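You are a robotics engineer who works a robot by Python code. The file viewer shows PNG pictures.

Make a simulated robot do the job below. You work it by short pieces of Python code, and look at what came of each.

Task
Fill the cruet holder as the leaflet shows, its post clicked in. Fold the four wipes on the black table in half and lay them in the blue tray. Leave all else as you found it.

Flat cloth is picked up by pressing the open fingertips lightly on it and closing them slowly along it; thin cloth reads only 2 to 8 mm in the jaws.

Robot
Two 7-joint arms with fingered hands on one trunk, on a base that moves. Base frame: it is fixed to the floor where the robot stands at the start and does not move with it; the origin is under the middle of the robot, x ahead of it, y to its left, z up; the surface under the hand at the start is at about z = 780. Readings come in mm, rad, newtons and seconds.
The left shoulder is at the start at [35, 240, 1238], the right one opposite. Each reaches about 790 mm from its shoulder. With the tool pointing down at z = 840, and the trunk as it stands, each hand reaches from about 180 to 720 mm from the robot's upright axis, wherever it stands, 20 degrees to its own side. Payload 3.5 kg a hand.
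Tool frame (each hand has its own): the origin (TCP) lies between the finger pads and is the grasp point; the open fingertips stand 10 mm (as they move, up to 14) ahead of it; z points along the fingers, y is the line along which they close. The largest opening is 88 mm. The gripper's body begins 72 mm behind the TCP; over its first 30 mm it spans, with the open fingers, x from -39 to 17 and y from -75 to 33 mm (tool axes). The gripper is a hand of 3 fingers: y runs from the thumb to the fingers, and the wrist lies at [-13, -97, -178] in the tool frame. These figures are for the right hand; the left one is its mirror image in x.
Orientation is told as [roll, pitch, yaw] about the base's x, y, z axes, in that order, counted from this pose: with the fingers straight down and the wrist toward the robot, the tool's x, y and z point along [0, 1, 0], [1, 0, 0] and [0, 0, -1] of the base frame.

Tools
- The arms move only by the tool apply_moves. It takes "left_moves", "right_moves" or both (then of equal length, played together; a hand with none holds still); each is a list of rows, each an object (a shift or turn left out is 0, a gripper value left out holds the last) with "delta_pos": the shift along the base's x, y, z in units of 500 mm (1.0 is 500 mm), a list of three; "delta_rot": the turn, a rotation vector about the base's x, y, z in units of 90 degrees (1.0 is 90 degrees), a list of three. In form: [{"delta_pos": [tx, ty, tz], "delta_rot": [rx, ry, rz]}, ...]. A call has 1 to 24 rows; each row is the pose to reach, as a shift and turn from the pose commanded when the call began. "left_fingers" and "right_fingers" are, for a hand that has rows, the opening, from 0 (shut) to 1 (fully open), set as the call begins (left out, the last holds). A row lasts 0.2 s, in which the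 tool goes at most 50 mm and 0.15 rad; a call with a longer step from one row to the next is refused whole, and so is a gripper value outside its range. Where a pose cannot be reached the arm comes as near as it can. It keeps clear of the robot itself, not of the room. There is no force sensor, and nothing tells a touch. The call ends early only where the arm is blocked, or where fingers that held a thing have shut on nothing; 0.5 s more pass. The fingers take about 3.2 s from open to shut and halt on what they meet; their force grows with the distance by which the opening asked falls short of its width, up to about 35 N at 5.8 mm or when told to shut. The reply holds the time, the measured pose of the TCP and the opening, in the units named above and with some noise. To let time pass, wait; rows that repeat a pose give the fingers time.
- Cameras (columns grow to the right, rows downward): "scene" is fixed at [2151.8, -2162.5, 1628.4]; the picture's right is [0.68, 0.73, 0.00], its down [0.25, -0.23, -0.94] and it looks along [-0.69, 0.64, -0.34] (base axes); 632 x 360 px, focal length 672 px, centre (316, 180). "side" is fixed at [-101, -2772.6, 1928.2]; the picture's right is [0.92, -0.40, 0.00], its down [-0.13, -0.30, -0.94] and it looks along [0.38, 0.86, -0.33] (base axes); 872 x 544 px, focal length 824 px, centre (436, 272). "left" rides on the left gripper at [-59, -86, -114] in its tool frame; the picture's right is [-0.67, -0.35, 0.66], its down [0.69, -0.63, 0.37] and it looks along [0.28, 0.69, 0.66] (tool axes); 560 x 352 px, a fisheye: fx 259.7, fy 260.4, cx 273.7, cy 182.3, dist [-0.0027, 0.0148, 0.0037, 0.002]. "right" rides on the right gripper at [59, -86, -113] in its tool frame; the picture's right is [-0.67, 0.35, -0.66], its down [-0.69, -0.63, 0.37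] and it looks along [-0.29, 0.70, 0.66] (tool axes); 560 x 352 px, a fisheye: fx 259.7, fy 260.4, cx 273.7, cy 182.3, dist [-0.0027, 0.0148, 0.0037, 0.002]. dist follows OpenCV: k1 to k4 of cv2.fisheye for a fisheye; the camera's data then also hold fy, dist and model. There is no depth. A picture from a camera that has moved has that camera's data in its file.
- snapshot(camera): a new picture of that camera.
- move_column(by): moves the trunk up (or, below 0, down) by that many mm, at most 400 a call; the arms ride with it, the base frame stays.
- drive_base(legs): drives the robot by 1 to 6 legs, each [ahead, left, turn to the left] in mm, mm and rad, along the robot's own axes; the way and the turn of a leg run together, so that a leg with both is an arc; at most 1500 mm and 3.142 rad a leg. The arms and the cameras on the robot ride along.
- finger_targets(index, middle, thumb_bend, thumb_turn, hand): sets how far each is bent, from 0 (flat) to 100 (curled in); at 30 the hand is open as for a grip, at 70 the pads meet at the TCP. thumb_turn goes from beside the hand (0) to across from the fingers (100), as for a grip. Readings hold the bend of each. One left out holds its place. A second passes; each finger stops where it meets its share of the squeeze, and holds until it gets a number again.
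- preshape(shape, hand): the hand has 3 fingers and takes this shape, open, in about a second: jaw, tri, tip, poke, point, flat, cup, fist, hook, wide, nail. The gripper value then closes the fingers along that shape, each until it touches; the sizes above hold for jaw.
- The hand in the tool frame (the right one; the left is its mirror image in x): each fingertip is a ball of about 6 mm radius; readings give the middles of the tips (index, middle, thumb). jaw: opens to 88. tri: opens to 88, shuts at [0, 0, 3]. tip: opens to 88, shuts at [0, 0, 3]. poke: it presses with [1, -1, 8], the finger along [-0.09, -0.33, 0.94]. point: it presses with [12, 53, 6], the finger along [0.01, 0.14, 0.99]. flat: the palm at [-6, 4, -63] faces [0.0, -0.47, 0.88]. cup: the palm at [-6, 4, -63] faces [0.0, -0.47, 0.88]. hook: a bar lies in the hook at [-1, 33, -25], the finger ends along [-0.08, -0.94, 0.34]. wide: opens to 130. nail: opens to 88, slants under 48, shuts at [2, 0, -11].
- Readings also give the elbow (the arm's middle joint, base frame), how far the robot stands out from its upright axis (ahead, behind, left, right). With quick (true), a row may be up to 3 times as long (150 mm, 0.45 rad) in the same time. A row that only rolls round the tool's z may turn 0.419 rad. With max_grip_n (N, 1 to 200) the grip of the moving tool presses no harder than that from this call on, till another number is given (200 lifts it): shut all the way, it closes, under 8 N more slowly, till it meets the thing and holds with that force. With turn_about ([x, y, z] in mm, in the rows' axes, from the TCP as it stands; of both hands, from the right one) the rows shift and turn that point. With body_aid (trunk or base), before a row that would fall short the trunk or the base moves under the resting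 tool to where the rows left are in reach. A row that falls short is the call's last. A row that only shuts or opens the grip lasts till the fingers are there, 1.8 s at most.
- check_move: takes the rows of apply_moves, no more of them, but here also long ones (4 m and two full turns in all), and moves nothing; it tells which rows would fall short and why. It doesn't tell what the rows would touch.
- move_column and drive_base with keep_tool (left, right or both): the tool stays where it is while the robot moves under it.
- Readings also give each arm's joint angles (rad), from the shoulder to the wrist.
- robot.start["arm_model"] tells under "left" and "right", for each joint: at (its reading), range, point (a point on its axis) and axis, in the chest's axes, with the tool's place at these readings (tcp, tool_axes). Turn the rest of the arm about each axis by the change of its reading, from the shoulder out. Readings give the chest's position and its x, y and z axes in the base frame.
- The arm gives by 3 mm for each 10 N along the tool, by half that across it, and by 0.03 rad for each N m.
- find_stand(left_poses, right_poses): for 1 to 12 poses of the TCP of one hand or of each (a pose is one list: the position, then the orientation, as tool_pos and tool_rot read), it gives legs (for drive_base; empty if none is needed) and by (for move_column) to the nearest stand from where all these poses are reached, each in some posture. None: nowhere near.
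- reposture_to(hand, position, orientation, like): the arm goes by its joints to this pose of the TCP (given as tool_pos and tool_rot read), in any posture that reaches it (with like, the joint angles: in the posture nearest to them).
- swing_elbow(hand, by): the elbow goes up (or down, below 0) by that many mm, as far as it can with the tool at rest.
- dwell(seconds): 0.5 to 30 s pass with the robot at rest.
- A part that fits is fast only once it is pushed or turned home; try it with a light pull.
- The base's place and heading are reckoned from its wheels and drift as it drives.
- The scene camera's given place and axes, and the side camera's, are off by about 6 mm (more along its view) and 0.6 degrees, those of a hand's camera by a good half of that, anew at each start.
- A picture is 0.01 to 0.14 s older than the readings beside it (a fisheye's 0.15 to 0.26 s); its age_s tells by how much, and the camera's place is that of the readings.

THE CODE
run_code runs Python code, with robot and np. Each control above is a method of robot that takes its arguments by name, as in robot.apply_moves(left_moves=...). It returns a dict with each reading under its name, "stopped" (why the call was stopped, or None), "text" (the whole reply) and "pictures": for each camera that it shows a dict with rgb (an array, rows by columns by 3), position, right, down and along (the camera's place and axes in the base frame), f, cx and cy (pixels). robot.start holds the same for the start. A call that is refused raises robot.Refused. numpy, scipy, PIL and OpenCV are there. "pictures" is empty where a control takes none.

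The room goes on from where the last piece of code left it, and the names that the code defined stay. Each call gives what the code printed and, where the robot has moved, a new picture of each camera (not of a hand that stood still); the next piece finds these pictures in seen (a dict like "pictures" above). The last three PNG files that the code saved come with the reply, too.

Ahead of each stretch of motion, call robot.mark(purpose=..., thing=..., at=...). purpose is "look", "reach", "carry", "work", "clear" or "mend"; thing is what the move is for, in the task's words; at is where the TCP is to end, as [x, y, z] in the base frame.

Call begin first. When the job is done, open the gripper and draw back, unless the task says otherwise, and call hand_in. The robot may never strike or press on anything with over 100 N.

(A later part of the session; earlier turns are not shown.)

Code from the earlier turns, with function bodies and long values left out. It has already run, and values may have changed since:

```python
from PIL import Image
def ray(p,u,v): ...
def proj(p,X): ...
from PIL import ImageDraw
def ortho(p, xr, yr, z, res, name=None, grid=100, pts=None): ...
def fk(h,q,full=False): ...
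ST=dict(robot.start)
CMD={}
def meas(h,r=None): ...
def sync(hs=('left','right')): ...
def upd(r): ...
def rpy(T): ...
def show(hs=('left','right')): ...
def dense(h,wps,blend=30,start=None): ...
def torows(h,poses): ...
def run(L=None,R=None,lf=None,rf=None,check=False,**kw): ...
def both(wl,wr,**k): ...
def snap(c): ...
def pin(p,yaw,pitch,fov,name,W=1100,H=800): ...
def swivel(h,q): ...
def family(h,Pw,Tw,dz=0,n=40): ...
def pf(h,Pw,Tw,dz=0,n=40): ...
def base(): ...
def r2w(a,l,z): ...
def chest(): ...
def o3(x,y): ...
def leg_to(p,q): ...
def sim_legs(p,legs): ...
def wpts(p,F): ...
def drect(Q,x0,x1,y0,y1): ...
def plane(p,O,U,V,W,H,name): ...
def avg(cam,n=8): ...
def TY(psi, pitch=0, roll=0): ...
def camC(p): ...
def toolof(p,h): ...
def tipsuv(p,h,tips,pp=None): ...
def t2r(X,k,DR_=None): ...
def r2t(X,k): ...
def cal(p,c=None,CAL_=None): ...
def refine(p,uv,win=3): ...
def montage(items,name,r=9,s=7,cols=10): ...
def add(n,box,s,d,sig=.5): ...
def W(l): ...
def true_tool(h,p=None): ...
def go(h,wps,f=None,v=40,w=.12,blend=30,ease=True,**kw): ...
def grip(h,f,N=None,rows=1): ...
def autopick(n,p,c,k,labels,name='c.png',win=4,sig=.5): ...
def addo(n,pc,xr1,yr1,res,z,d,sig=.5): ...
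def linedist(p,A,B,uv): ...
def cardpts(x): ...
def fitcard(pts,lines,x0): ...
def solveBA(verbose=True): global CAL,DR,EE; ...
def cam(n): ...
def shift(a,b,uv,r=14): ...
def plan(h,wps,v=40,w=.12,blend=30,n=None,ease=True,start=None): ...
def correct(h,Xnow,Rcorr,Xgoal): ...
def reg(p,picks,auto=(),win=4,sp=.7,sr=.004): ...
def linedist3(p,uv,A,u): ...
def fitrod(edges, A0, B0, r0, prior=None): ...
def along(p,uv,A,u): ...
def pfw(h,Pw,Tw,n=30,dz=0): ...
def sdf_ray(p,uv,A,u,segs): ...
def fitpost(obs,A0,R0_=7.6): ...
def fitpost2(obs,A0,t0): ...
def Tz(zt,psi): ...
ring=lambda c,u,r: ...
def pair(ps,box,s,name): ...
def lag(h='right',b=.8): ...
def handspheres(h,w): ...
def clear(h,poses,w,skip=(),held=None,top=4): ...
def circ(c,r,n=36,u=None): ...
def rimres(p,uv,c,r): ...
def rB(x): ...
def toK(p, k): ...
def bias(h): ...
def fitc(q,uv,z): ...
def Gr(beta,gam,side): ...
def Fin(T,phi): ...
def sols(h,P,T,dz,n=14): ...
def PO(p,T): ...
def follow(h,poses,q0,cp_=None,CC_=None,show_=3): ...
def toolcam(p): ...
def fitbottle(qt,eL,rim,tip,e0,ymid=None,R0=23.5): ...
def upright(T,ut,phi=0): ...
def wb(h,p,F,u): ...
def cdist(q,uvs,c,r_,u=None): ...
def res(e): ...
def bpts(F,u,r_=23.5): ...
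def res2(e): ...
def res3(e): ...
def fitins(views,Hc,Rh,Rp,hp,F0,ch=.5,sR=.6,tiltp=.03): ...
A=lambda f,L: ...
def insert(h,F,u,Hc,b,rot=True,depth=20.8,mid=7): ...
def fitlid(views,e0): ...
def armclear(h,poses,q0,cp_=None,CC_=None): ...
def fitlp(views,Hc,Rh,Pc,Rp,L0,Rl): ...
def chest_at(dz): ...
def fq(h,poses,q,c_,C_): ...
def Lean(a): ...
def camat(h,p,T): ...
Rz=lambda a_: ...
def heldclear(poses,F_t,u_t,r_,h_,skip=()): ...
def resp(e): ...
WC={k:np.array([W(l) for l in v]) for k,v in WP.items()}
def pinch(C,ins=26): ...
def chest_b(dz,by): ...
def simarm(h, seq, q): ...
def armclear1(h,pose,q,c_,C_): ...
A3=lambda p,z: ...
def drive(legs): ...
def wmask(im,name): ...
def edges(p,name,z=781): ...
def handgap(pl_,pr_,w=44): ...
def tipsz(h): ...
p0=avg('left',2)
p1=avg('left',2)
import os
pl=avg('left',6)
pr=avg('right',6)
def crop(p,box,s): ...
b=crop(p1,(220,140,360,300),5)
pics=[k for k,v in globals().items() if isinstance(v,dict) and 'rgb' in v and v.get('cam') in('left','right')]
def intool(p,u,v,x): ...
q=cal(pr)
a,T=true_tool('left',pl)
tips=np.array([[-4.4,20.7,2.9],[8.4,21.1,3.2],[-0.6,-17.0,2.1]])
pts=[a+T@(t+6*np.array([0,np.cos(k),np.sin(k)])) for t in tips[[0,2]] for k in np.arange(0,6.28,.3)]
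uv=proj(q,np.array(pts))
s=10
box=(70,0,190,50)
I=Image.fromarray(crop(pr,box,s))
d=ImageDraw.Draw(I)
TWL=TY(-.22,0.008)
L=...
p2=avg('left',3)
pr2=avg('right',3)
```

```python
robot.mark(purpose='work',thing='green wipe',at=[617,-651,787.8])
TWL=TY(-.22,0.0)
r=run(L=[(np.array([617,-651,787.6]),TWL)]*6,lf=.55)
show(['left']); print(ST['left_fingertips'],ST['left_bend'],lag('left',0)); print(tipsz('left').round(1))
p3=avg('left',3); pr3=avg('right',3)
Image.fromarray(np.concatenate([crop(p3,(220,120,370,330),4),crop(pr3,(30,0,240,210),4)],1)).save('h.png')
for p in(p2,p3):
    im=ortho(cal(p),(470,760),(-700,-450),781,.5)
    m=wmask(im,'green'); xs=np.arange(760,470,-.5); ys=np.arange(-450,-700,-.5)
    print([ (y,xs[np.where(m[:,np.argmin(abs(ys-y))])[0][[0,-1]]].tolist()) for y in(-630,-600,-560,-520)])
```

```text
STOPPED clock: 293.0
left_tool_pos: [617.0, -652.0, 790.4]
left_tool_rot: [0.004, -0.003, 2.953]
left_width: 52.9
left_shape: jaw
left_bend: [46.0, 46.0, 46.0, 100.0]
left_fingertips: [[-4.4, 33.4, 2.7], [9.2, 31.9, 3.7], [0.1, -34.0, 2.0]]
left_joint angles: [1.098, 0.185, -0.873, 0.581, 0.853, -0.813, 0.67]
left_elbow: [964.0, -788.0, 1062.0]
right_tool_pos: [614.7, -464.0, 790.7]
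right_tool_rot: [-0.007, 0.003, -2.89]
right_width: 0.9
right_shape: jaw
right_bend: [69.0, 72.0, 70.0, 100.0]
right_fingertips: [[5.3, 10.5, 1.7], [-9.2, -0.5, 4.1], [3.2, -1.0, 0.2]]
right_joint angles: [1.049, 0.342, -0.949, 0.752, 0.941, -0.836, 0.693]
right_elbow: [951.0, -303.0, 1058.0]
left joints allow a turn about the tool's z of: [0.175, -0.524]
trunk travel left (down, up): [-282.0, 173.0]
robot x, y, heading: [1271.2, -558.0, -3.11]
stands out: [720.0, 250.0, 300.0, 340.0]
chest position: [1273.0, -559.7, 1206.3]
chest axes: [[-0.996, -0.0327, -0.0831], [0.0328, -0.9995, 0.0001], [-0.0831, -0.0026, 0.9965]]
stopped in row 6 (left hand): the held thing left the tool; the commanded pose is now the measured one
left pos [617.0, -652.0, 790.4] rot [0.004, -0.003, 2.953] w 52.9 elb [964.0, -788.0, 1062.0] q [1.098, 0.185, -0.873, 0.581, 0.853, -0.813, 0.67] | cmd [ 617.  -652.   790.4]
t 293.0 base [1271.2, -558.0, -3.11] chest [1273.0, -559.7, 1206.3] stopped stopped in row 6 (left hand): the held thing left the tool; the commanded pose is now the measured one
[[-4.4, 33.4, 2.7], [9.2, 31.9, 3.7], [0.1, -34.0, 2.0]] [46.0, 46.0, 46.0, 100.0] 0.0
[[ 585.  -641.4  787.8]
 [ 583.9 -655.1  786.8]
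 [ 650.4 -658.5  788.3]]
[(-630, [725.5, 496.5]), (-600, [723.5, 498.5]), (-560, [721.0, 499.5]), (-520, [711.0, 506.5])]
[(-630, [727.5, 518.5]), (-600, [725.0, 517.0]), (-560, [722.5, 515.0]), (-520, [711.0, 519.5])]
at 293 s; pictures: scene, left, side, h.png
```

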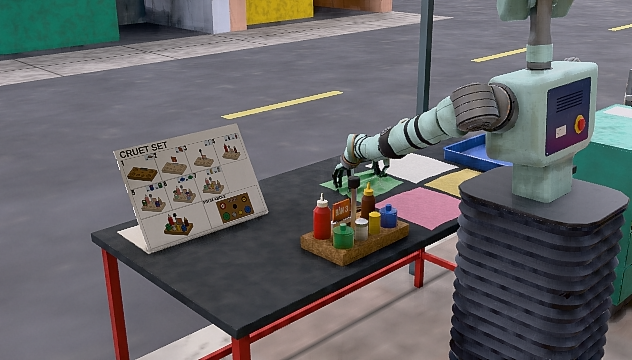

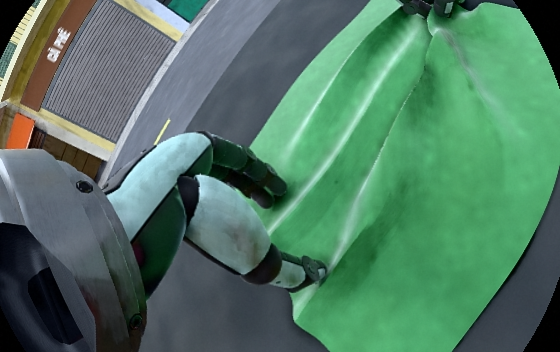

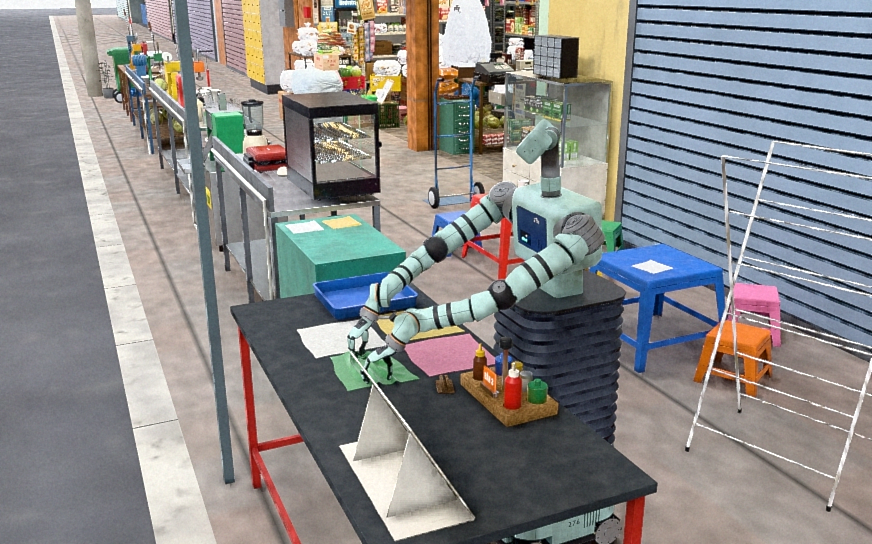

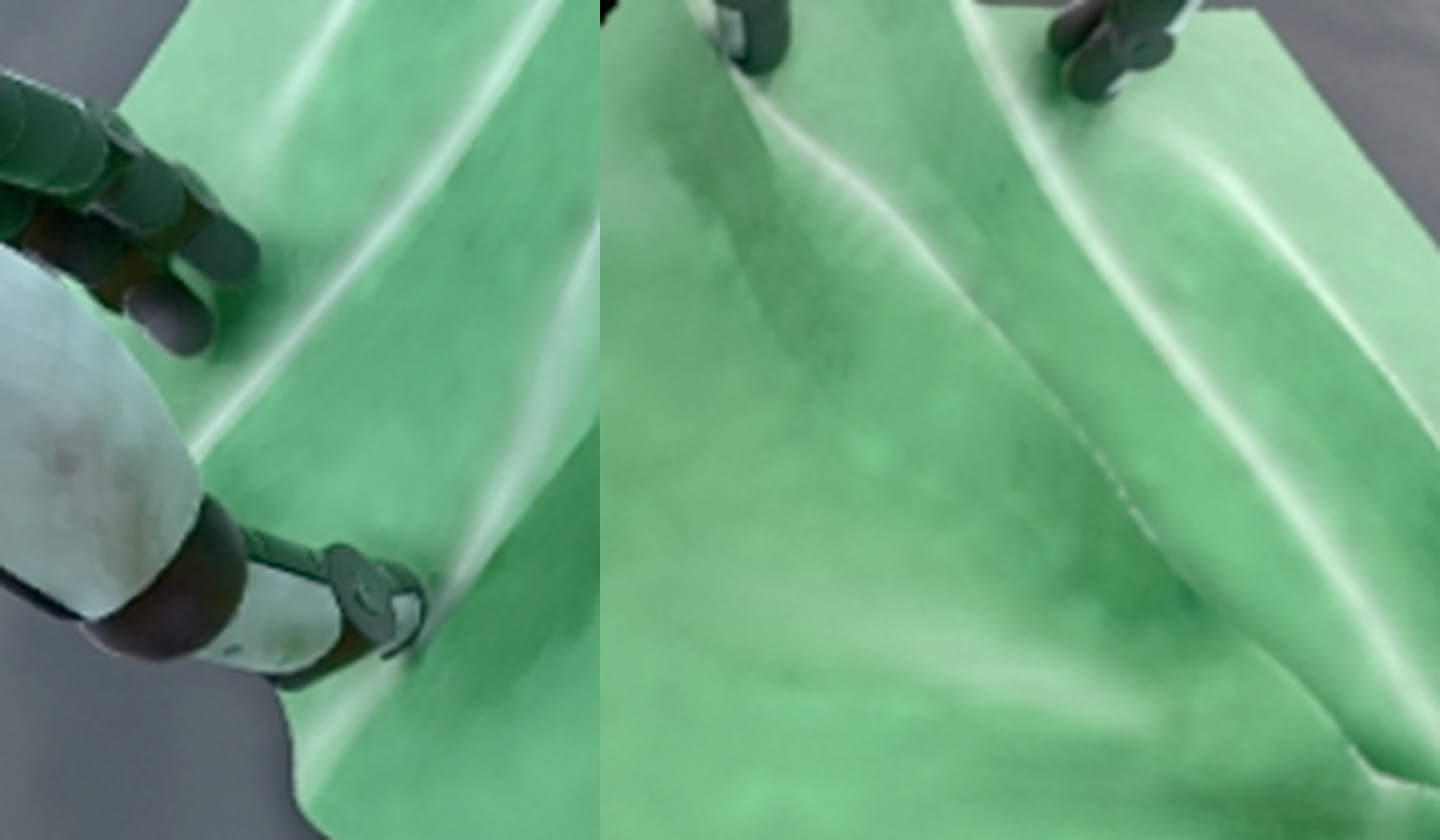

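```python
robot.mark(purpose='mend',thing='green wipe',at=[601,-651,795])
T1=TY(-.22,-.012)
L=[(np.array([x,-651.5,z]),T1) for x,z in[(614,789.),(610.5,788.9),(607,788.8),(604,788.8),(601,788.7),(601,788.6),(601,788.6),(601,788.6)]]
L+=[(np.array([601,-651.5,794.]),TY(-.22,0)),(np.array([606,-651.5,797.]),TY(-.22,.01))]
r=run(L=L,lf=1.)
show(['left']); print(ST['left_fingertips'],ST['left_bend'],lag('left',0)); print(tipsz('left').round(1))
p4=avg('left',3); pr4=avg('right',3)
Image.fromarray(np.concatenate([crop(p4,(180,0,560,352),2),crop(pr4,(0,0,380,352),2)],1)).save('h.png')
for p in(p4,pr4):
    im=ortho(cal(p),(440,760),(-700,-450),781,.5)
    m=wmask(im,'green'); xs=np.arange(760,440,-.5); ys=np.arange(-450,-700,-.5)
    print([ (y,xs[np.where(m[:,np.argmin(abs(ys-y))])[0][[0,-1]]].tolist()) for y in(-660,-645,-630,-600,-560,-520)])
```

```text
left pos [606.4, -651.1, 788.2] rot [0.0, 0.004, 2.951] w 81.0 elb [956.0, -737.1, 1090.0] q [1.223, 0.042, -0.813, 0.185, 0.984, -0.642, 0.367] | cmd [ 606.  -651.5  797. ]
t 294.6 base [1271.1, -557.9, -3.11] chest [1272.8, -559.5, 1206.6] stopped None
[[-5.2, 49.2, 2.4], [9.1, 55.7, 1.6], [-1.0, -53.9, 0.6]] [30.0, 26.0, 36.0, 97.0] -8.8
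[[ 559.1 -636.7  785.6]
 [ 550.  -649.5  786.4]
 [ 659.5 -660.3  787.8]]
[(-660, [693.0, 529.0]), (-645, [707.0, 566.0]), (-630, [722.0, 512.0]), (-600, [724.5, 511.5]), (-560, [718.0, 510.5]), (-520, [701.0, 516.0])]
[(-660, [682.0, 517.0]), (-645, [691.5, 514.5]), (-630, [700.5, 514.5]), (-600, [707.5, 513.0]), (-560, [721.0, 510.5]), (-520, [714.5, 515.5])]
at 295 s; pictures: scene, left, side, h.png
```

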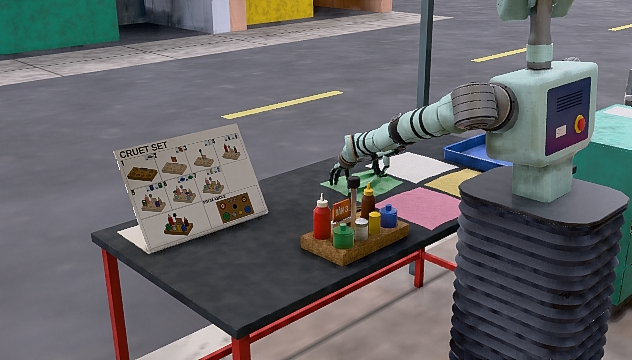

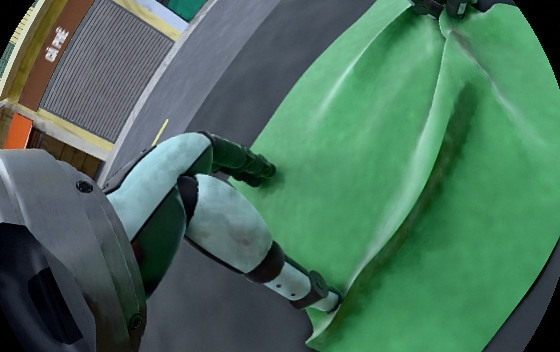

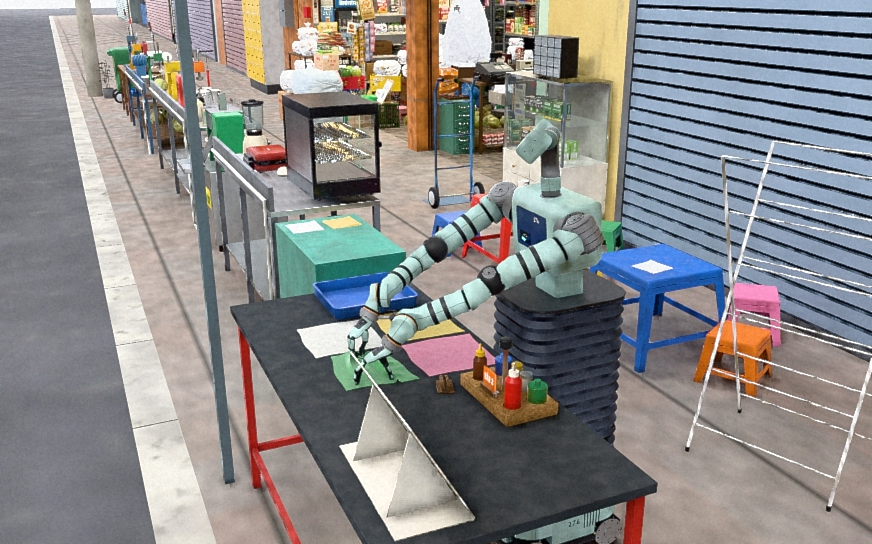

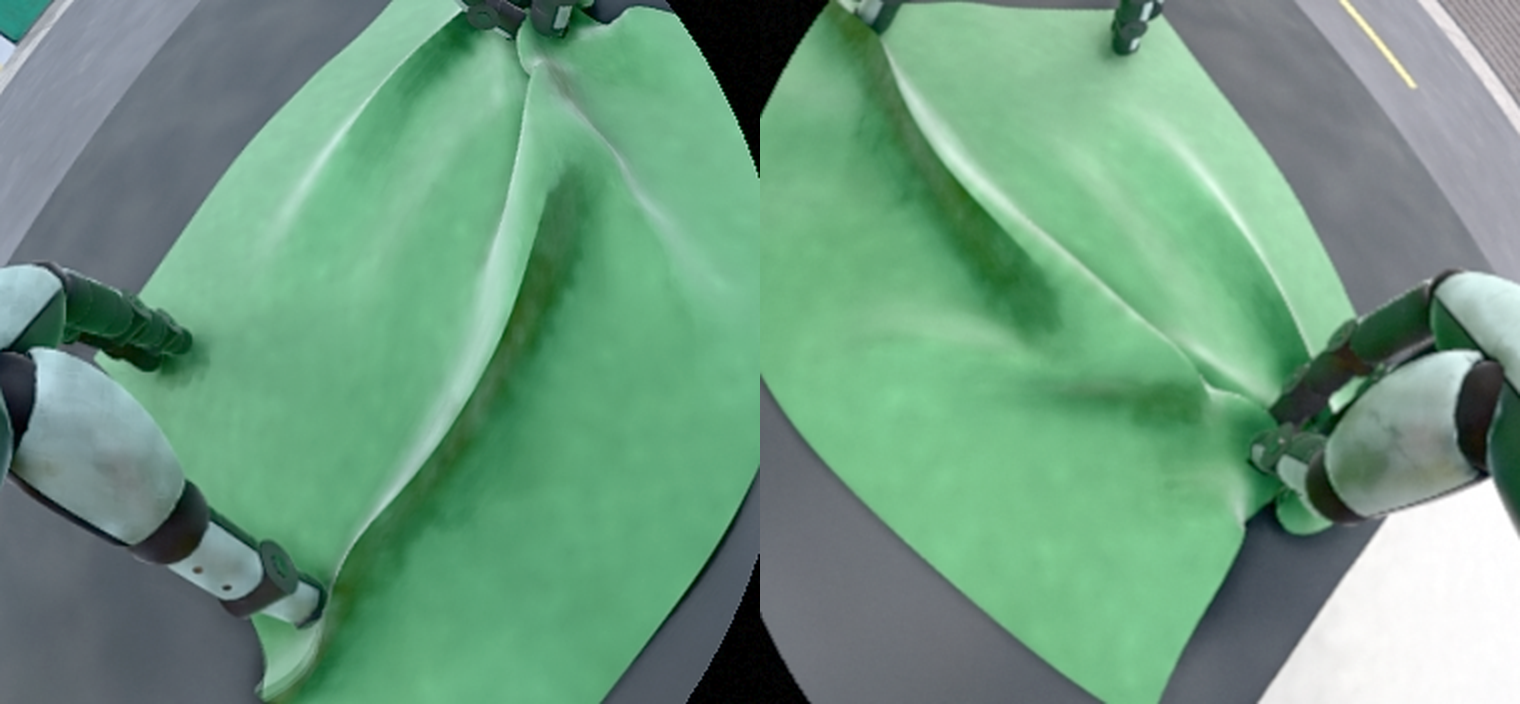

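```python
print(r['text'])
r2=robot.snapshot(camera='left'); print(r2['text'])
r3=robot.check_move(left_moves=[{'delta_pos':[0.04,0,0.0]}]); print(r3['text'])
```

```text
clock: 294.6
left_tool_pos: [606.4, -651.1, 788.2]
left_tool_rot: [0.0, 0.004, 2.951]
left_width: 81.0
left_shape: jaw
left_bend: [30.0, 26.0, 36.0, 97.0]
left_fingertips: [[-5.2, 49.2, 2.4], [9.1, 55.7, 1.6], [-1.0, -53.9, 0.6]]
left_joint angles: [1.223, 0.042, -0.813, 0.185, 0.984, -0.642, 0.367]
left_elbow: [956.0, -737.1, 1090.0]
left hand out of reach, approached as far as the arm can: row 4 (row 4: the arm is stretched; short by 5.0 mm and 0.0 rad)
right_tool_pos: [614.8, -464.0, 790.6]
right_tool_rot: [-0.007, 0.003, -2.89]
right_width: 0.7
right_shape: jaw
right_bend: [69.0, 72.0, 70.0, 100.0]
right_fingertips: [[5.3, 10.5, 1.7], [-9.2, -0.5, 4.1], [3.2, -1.0, 0.2]]
right_joint angles: [1.049, 0.34, -0.949, 0.75, 0.941, -0.836, 0.693]
right_elbow: [951.0, -303.0, 1058.0]
left joints allow a turn about the tool's z of: [0.0, -0.175]
trunk travel left (down, up): [-282.0, 173.0]
robot x, y, heading: [1271.1, -557.9, -3.11]
stands out: [740.0, 250.0, 310.0, 340.0]
chest position: [1272.8, -559.5, 1206.6]
chest axes: [[-0.996, -0.0326, -0.0829], [0.0327, -0.9995, 0.0003], [-0.0829, -0.0024, 0.9966]]
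taken
every row is in reach
left fingertips at the last pose, as now bent (base frame): [[581.0, -639.0, 785.0], [576.0, -652.0, 784.0], [679.0, -662.0, 787.0]]
at 295 s; pictures: scene, left, side
```

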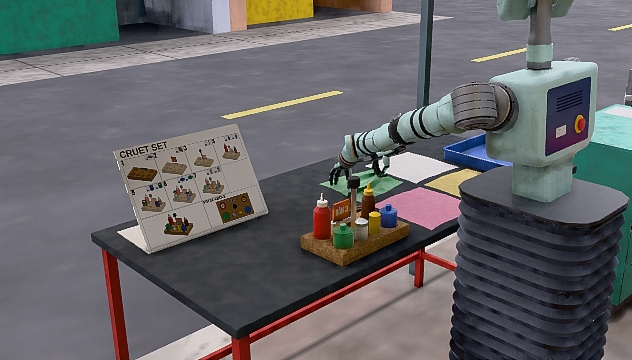

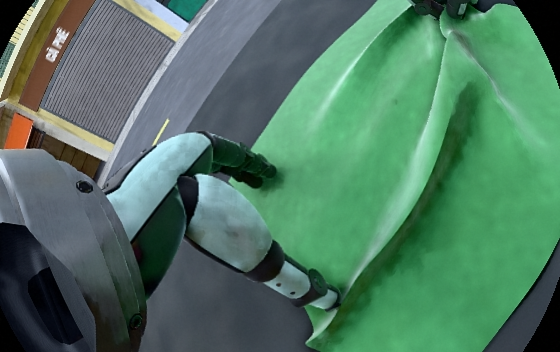

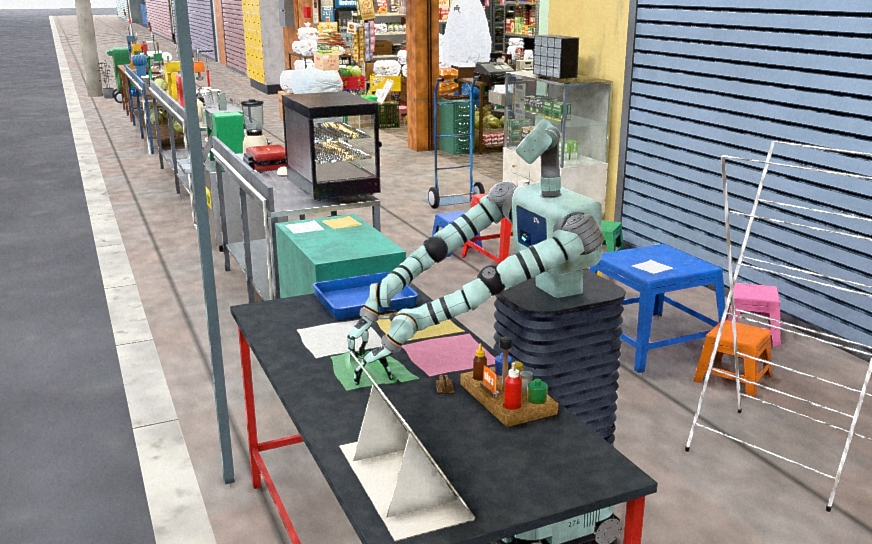

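```python
CMD['left']=(np.array([607.3,-651.5,788.]),TY(-.22,-.008))
robot.mark(purpose='mend',thing='green wipe',at=[655,-650,789])
T1=TY(-.22,.03)
r=go('left',[(np.array([612,-651.5,815.]),TY(-.22,.01)),(np.array([655,-650,815.]),T1),(np.array([655,-650,798.]),T1)],v=25,blend=12)
show(['left']); print(ST['left_fingertips'],ST['left_bend'],lag('left',0)); print(tipsz('left').round(1)); print([l for l in r['text'].split('\n') if 'reach' in l])
p5=avg('left',3); pr5=avg('right',3)
a=ortho(cal(p5),(470,790),(-710,-410),781,.5,'a.png',50); b=ortho(cal(pr5),(470,790),(-710,-410),781,.5,'b.png',50)
Image.fromarray(np.concatenate([np.array(Image.open('a.png')),np.array(Image.open('b.png'))],1)).save('h.png'); os.remove('a.png'); os.remove('b.png')
```

```text
left pos [656.2, -650.5, 797.3] rot [0.002, -0.026, 2.957] w 85.3 elb [979.0, -849.0, 1047.0] q [1.0, 0.372, -1.025, 1.028, 0.789, -0.969, 1.028] | cmd [ 655. -650.  798.]
t 297.3 base [1271.2, -558.0, -3.11] chest [1272.8, -559.8, 1206.7] stopped None
[[-4.7, 49.1, 1.6], [8.6, 49.9, 4.1], [0.3, -50.0, 0.8]] [32.0, 30.0, 33.0, 97.0] -0.7
[[ 608.8 -636.9  797. ]
 [ 605.5 -649.8  794.5]
 [ 705.3 -660.   795.2]]
[]
at 297 s; pictures: scene, left, side, h.png
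```

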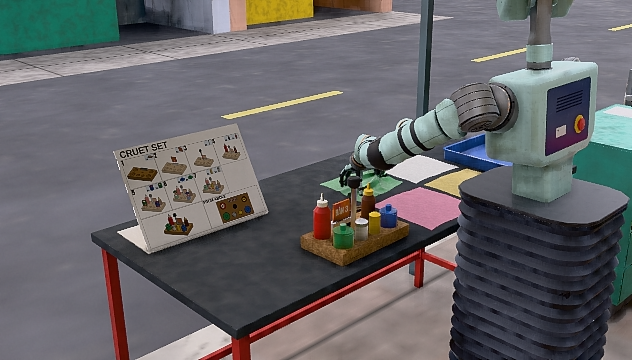

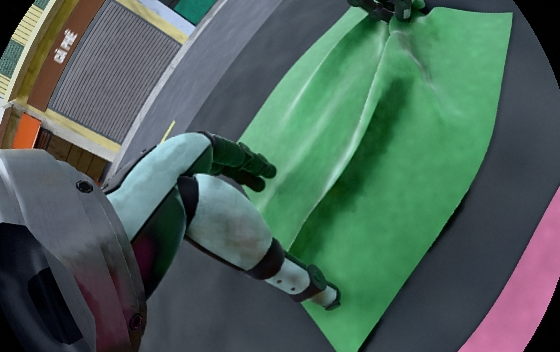

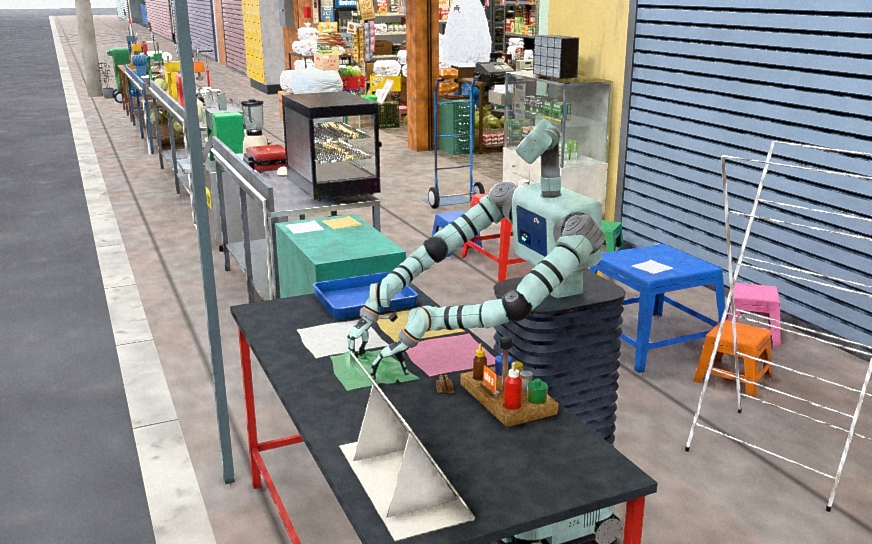

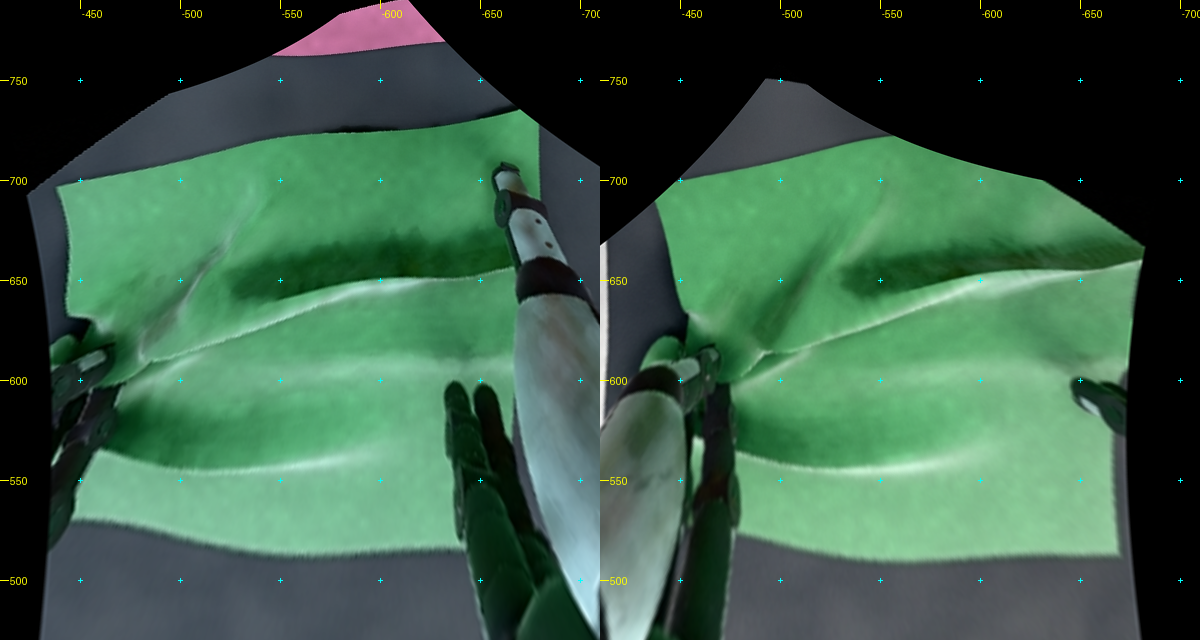

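```python
T1=TY(-.22,.085); T2=TY(-.22,.018)
L=[(np.array([655,-650,794.]),T1),(np.array([655,-650,791.3]),T1),(np.array([656,-650,791.2]),T1)]+[(np.array([x,-650+(x-656)*.1,791.2]),T1) for x in(662,670,678,685,686)]
L+=[(np.array([686,-647,798.]),T1),(np.array([672,-647,801.]),TY(-.22,.06)),(np.array([650,-647,801.]),TY(-.22,.03)),(np.array([640,-647,798.]),T2)]
cp,CC=chest()
print(armclear('left',L,np.array(ST['left_joint angles'])))
r=run(L=L)
show(['left']); print(ST['left_fingertips'],ST['left_bend'],lag('left',0)); print(tipsz('left').round(1)); print([l for l in r['text'].split('\n') if 'reach' in l])
def tops(xr=(470,790),yr=(-710,-410),res=.5):
    p=avg('left',3); q=avg('right',3)
    ortho(cal(p),xr,yr,781,res,'a.png',50); ortho(cal(q),xr,yr,781,res,'b.png',50)
    Image.fromarray(np.concatenate([np.array(Image.open('a.png')),np.array(Image.open('b.png'))],1)).save('h.png'); os.remove('a.png'); os.remove('b.png'); return p,q
p6,pr6=tops()
```

```text
left arm [('knob', (16, 8, 9)), ('browncap', (16, 7, 12)), ('post', (43, 6, 9)), ('brown', (59, 6, 12))] elbow [ 967. -828. 1055.] [ 1.06  0.31 -1.03  0.87  0.84 -0.9   0.93]
None
left pos [640.6, -648.0, 797.5] rot [-0.002, -0.01, 2.955] w 80.5 elb [971.0, -829.0, 1054.0] q [1.045, 0.316, -1.004, 0.885, 0.843, -0.923, 0.923] | cmd [ 640. -647.  798.]
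t 300.2 base [1271.2, -558.0, -3.11] chest [1272.8, -559.7, 1206.7] stopped None
[[-4.7, 49.1, 1.6], [8.6, 49.9, 4.1], [0.4, -51.4, 0.5]] [32.0, 30.0, 34.0, 97.0] -0.5
[[ 593.2 -634.3  796.4]
 [ 589.9 -647.2  793.9]
 [ 691.  -657.9  796.5]]
[]
at 301 s; pictures: scene, left, side, h.png
```

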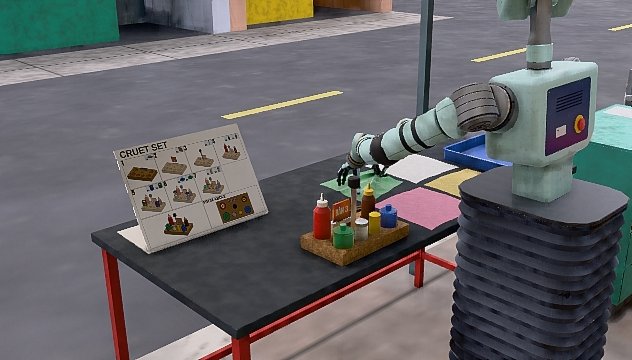

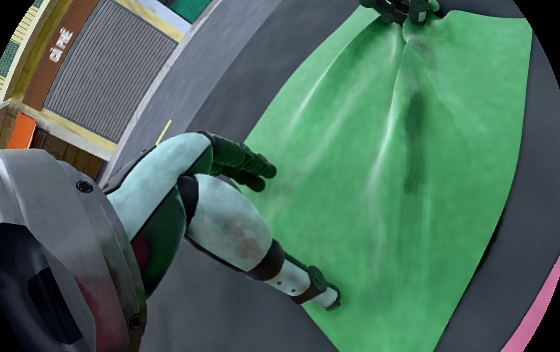

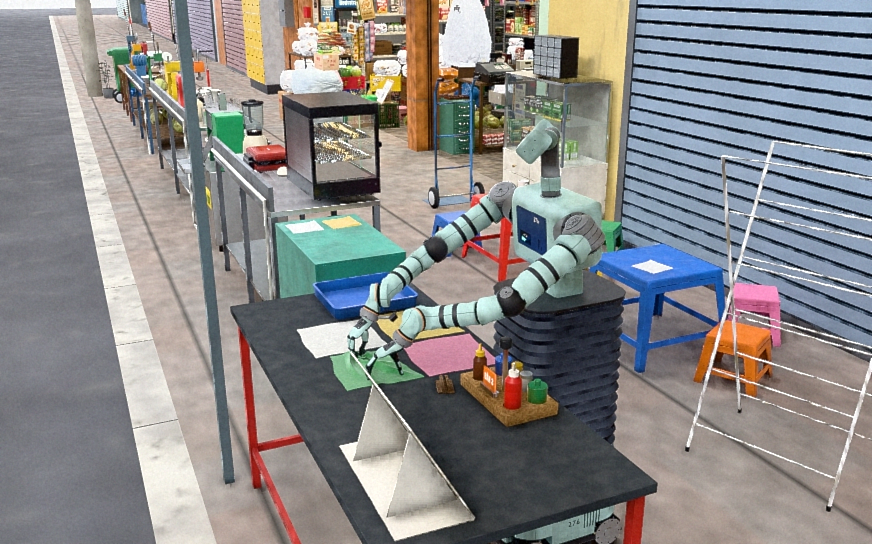

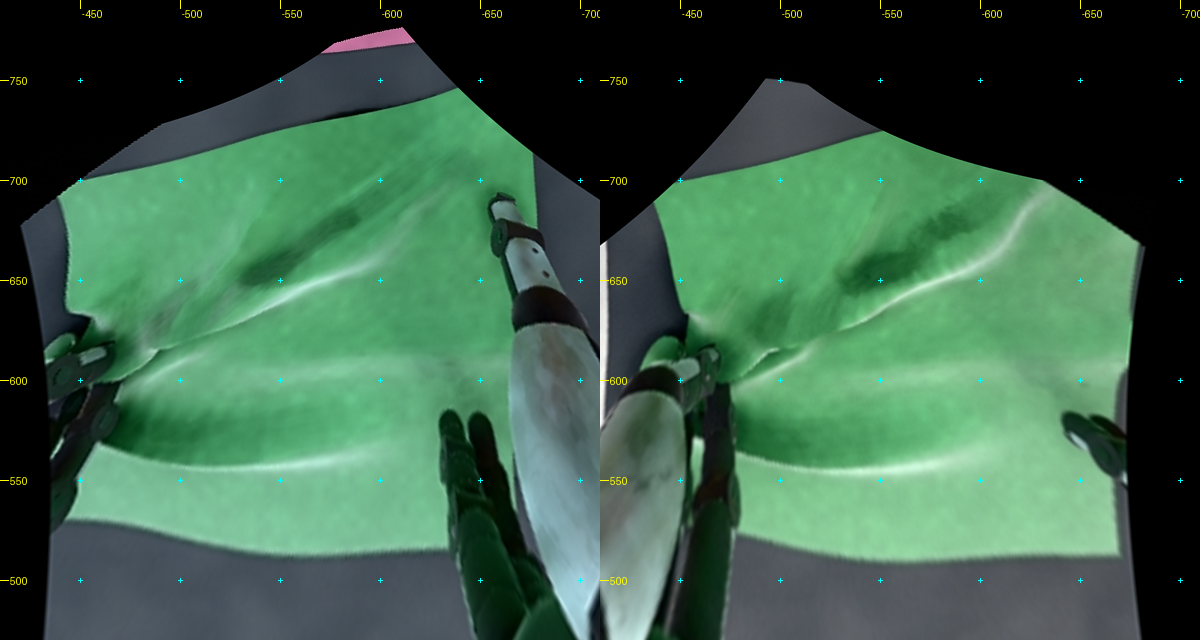

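```python
robot.mark(purpose='work',thing='green wipe',at=[636,-647,788.5])
r=run(L=[(np.array([636,-647,792.]),TY(-.22,.026)),(np.array([635.5,-647,788.4]),TY(-.22,.028))])
show(['left']); print(ST['left_fingertips'],ST['left_bend'],lag('left',-.5)); print(tipsz('left').round(1))
r=run(L=[(np.array([635.5,-647,788.5]),TY(-.22,a)) for a in(.024,.02,.016,.012,.008,.004)],lf=.55)
show(['left']); print(ST['left_fingertips'],ST['left_bend'],lag('left',-.5)); print(tipsz('left').round(1))
p7,pr7=tops()
```

```text
left pos [636.8, -647.9, 788.7] rot [0.003, -0.024, 2.955] w 80.5 elb [971.0, -821.0, 1053.0] q [1.047, 0.288, -1.011, 0.822, 0.817, -0.867, 0.901] | cmd [ 635.5 -647.   788.4]
t 301.2 base [1271.1, -557.9, -3.11] chest [1273.0, -559.6, 1206.8] stopped None
[[-4.7, 49.1, 1.6], [9.4, 50.9, 2.7], [0.4, -51.4, 0.5]] [32.0, 30.0, 34.0, 97.0] 0.8
[[ 589.4 -634.2  788.3]
 [ 585.  -647.7  787.3]
 [ 687.2 -657.8  787. ]]
STOPPED clock: 303.0
left_tool_pos: [636.3, -647.4, 789.8]
left_tool_rot: [0.004, -0.005, 2.957]
left_width: 54.1
left_shape: jaw
left_bend: [43.0, 50.0, 45.0, 100.0]
left_fingertips: [[-5.3, 36.1, 2.9], [8.9, 28.1, 3.0], [-0.6, -35.3, 3.1]]
left_joint angles: [1.059, 0.279, -1.007, 0.799, 0.848, -0.88, 0.878]
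left_elbow: [969.0, -818.0, 1055.0]
right_tool_pos: [615.0, -463.7, 791.1]
right_tool_rot: [-0.007, 0.003, -2.89]
right_width: 0.7
right_shape: jaw
right_bend: [69.0, 72.0, 70.0, 100.0]
right_fingertips: [[5.3, 10.5, 1.7], [-9.2, -0.5, 4.1], [3.2, -1.0, 0.2]]
right_joint angles: [1.049, 0.342, -0.949, 0.752, 0.941, -0.836, 0.695]
right_elbow: [952.0, -303.0, 1059.0]
left joints allow a turn about the tool's z of: [0.349, -0.698]
trunk travel left (down, up): [-282.0, 172.0]
robot x, y, heading: [1271.1, -558.0, -3.11]
stands out: [700.0, 250.0, 320.0, 340.0]
chest position: [1273.1, -559.6, 1206.7]
chest axes: [[-0.996, -0.0327, -0.0826], [0.0328, -0.9995, 0.0002], [-0.0826, -0.0025, 0.9966]]
stopped in row 6 (left hand): the held thing left the tool; the commanded pose is now the measured one
left pos [636.3, -647.4, 789.8] rot [0.004, -0.005, 2.957] w 54.1 elb [969.0, -818.0, 1055.0] q [1.059, 0.279, -1.007, 0.799, 0.848, -0.88, 0.878] | cmd [ 636.3 -647.4  789.8]
t 303.0 base [1271.1, -558.0, -3.11] chest [1273.1, -559.6, 1206.7] stopped stopped in row 6 (left hand): the held thing left the tool; the commanded pose is now the measured one
[[-5.3, 36.1, 2.9], [8.9, 28.1, 3.0], [-0.6, -35.3, 3.1]] [43.0, 50.0, 45.0, 100.0] 0.5
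[[ 601.8 -635.6  787.1]
 [ 607.  -651.   787. ]
 [ 671.1 -653.3  786.5]]
at 303 s; pictures: scene, left, side, h.png
```

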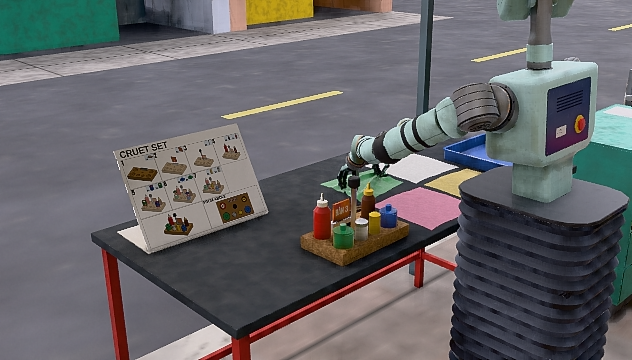

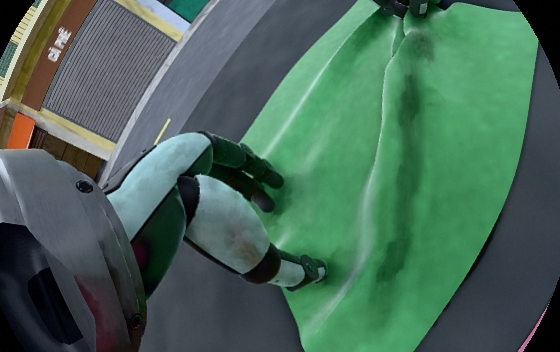

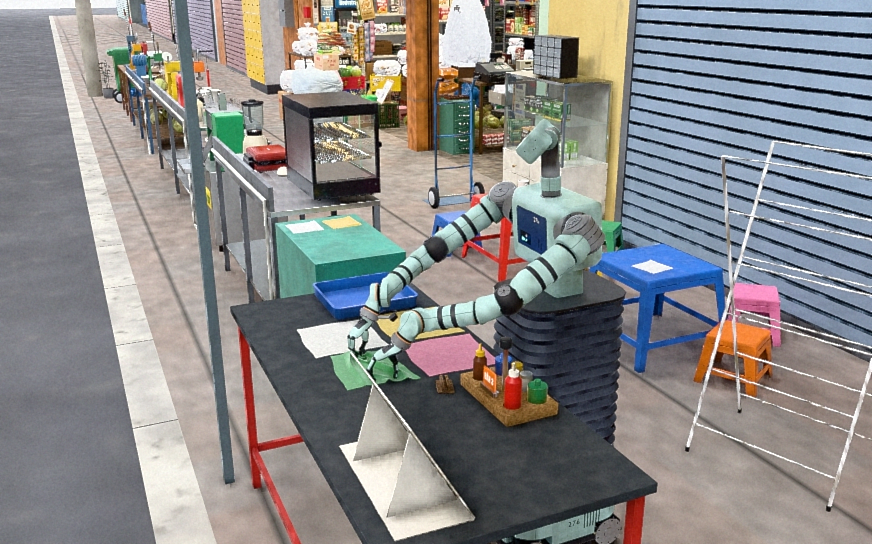

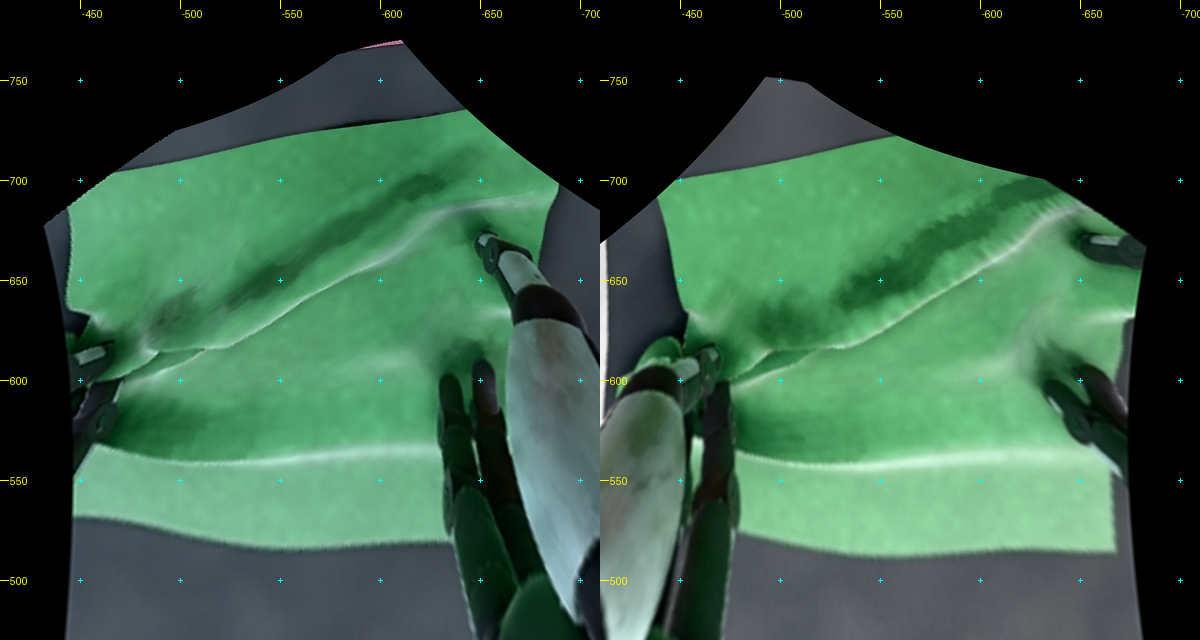

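```python
rows=[]
for a,b in(('L84','R84'),('L85','R85'),('L86','R86'),('L87','R87'),('L88','R88')):
    A_,B_=globals()[a],globals()[b]
    print(a,true_tool('left',A_)[0].round(1),true_tool('right',B_)[0].round(1))
    rows.append(np.concatenate([A_['rgb'][:,130:],B_['rgb'][:,:430]],1))
Image.fromarray(np.concatenate([np.concatenate(rows[1:3],1),np.concatenate(rows[3:5],1)],0)).save('h.png')
print(WC)
```

```text
L84 [ 779.9 -665.4 1049.9] [ 838.6 -301.2 1000.7]
L85 [ 618.2 -660.2  799.9] [ 615.6 -463.4  801.6]
L86 [ 619.5 -659.5  790.5] [ 617.1 -463.5  791. ]
L87 [ 616.3 -659.9  790.1] [ 614.  -463.1  790.4]
L88 [ 616.5 -660.1  789.1] [ 613.5 -463.6  790.8]
{'green': array([[ 490.99, -684.83,  780.12],
       [ 744.31, -684.05,  780.58],
       [ 740.94, -434.56,  780.65],
       [ 488.46, -434.53,  780.55]]), 'pink': array([[ 771.13, -675.94,  781.31],
       [1024.42, -676.47,  780.55],
       [1021.19, -426.28,  780.82],
       [ 767.95, -426.62,  780.49]]), 'white': array([[ 483.09, -410.59,  780.48],
       [ 736.88, -409.96,  780.48],
       [ 733.38, -159.7 ,  780.56],
       [ 480.34, -159.85,  780.73]]), 'yellow': array([[ 763.12, -402.11,  780.38],
       [1016.74, -401.96,  780.63],
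       [1013.38, -151.05,  780.64],
       [ 760.15, -150.82,  780.62]])}
at 303 s; pictures: h.png
```

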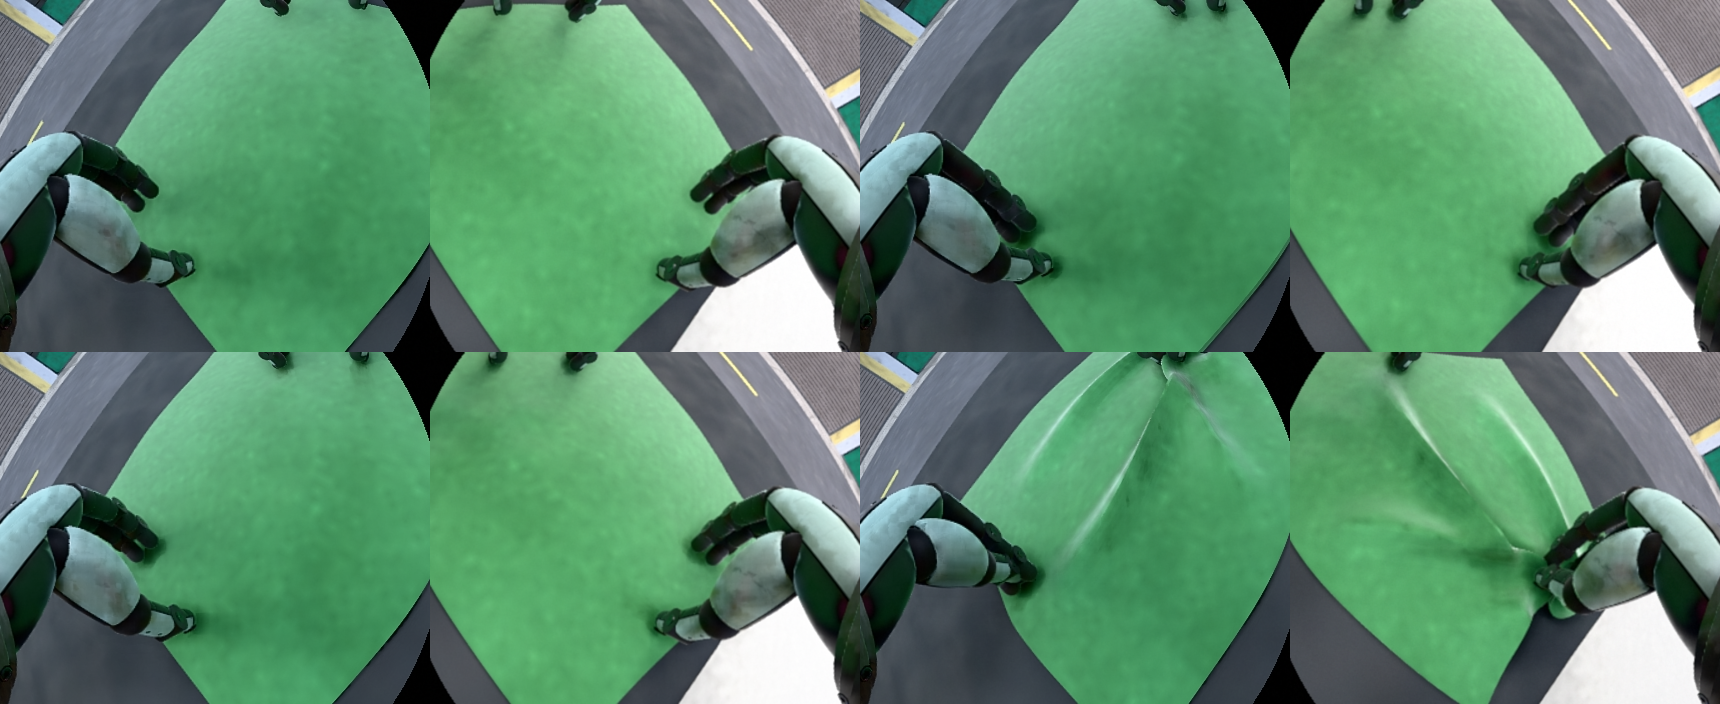

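```python
show(['left','right']); print(CMD)
p7,pr7=tops()
Image.fromarray(np.concatenate([crop(p7,(200,100,420,340),3),crop(pr7,(0,0,240,240),3)],1)).save('h2.png')
```

```text
left pos [636.3, -647.4, 789.8] rot [0.004, -0.005, 2.957] w 54.1 elb [969.0, -818.0, 1055.0] q [1.059, 0.279, -1.007, 0.799, 0.848, -0.88, 0.878] | cmd [ 636.3 -647.4  789.8]
right pos [615.0, -463.7, 791.1] rot [-0.007, 0.003, -2.89] w 0.7 elb [952.0, -303.0, 1059.0] q [1.049, 0.342, -0.949, 0.752, 0.941, -0.836, 0.695] | cmd [ 615.  -462.   787.8]
t 303.0 base [1271.1, -558.0, -3.11] chest [1273.1, -559.6, 1206.7] stopped stopped in row 6 (left hand): the held thing left the tool; the commanded pose is now the measured one
{'left': (array([ 636.3, -647.4,  789.8]), array([[-0.18, -0.98, -0.01],
       [-0.98,  0.18, -0.  ],
       [ 0.  ,  0.  , -1.  ]])), 'right': (array([ 615. , -462. ,  787.8]), array([[ 0.25, -0.97,  0.  ],
       [-0.97, -0.25,  0.  ],
       [ 0.  , -0.  , -1.  ]]))}
at 303 s; pictures: h.png, h2.png
```

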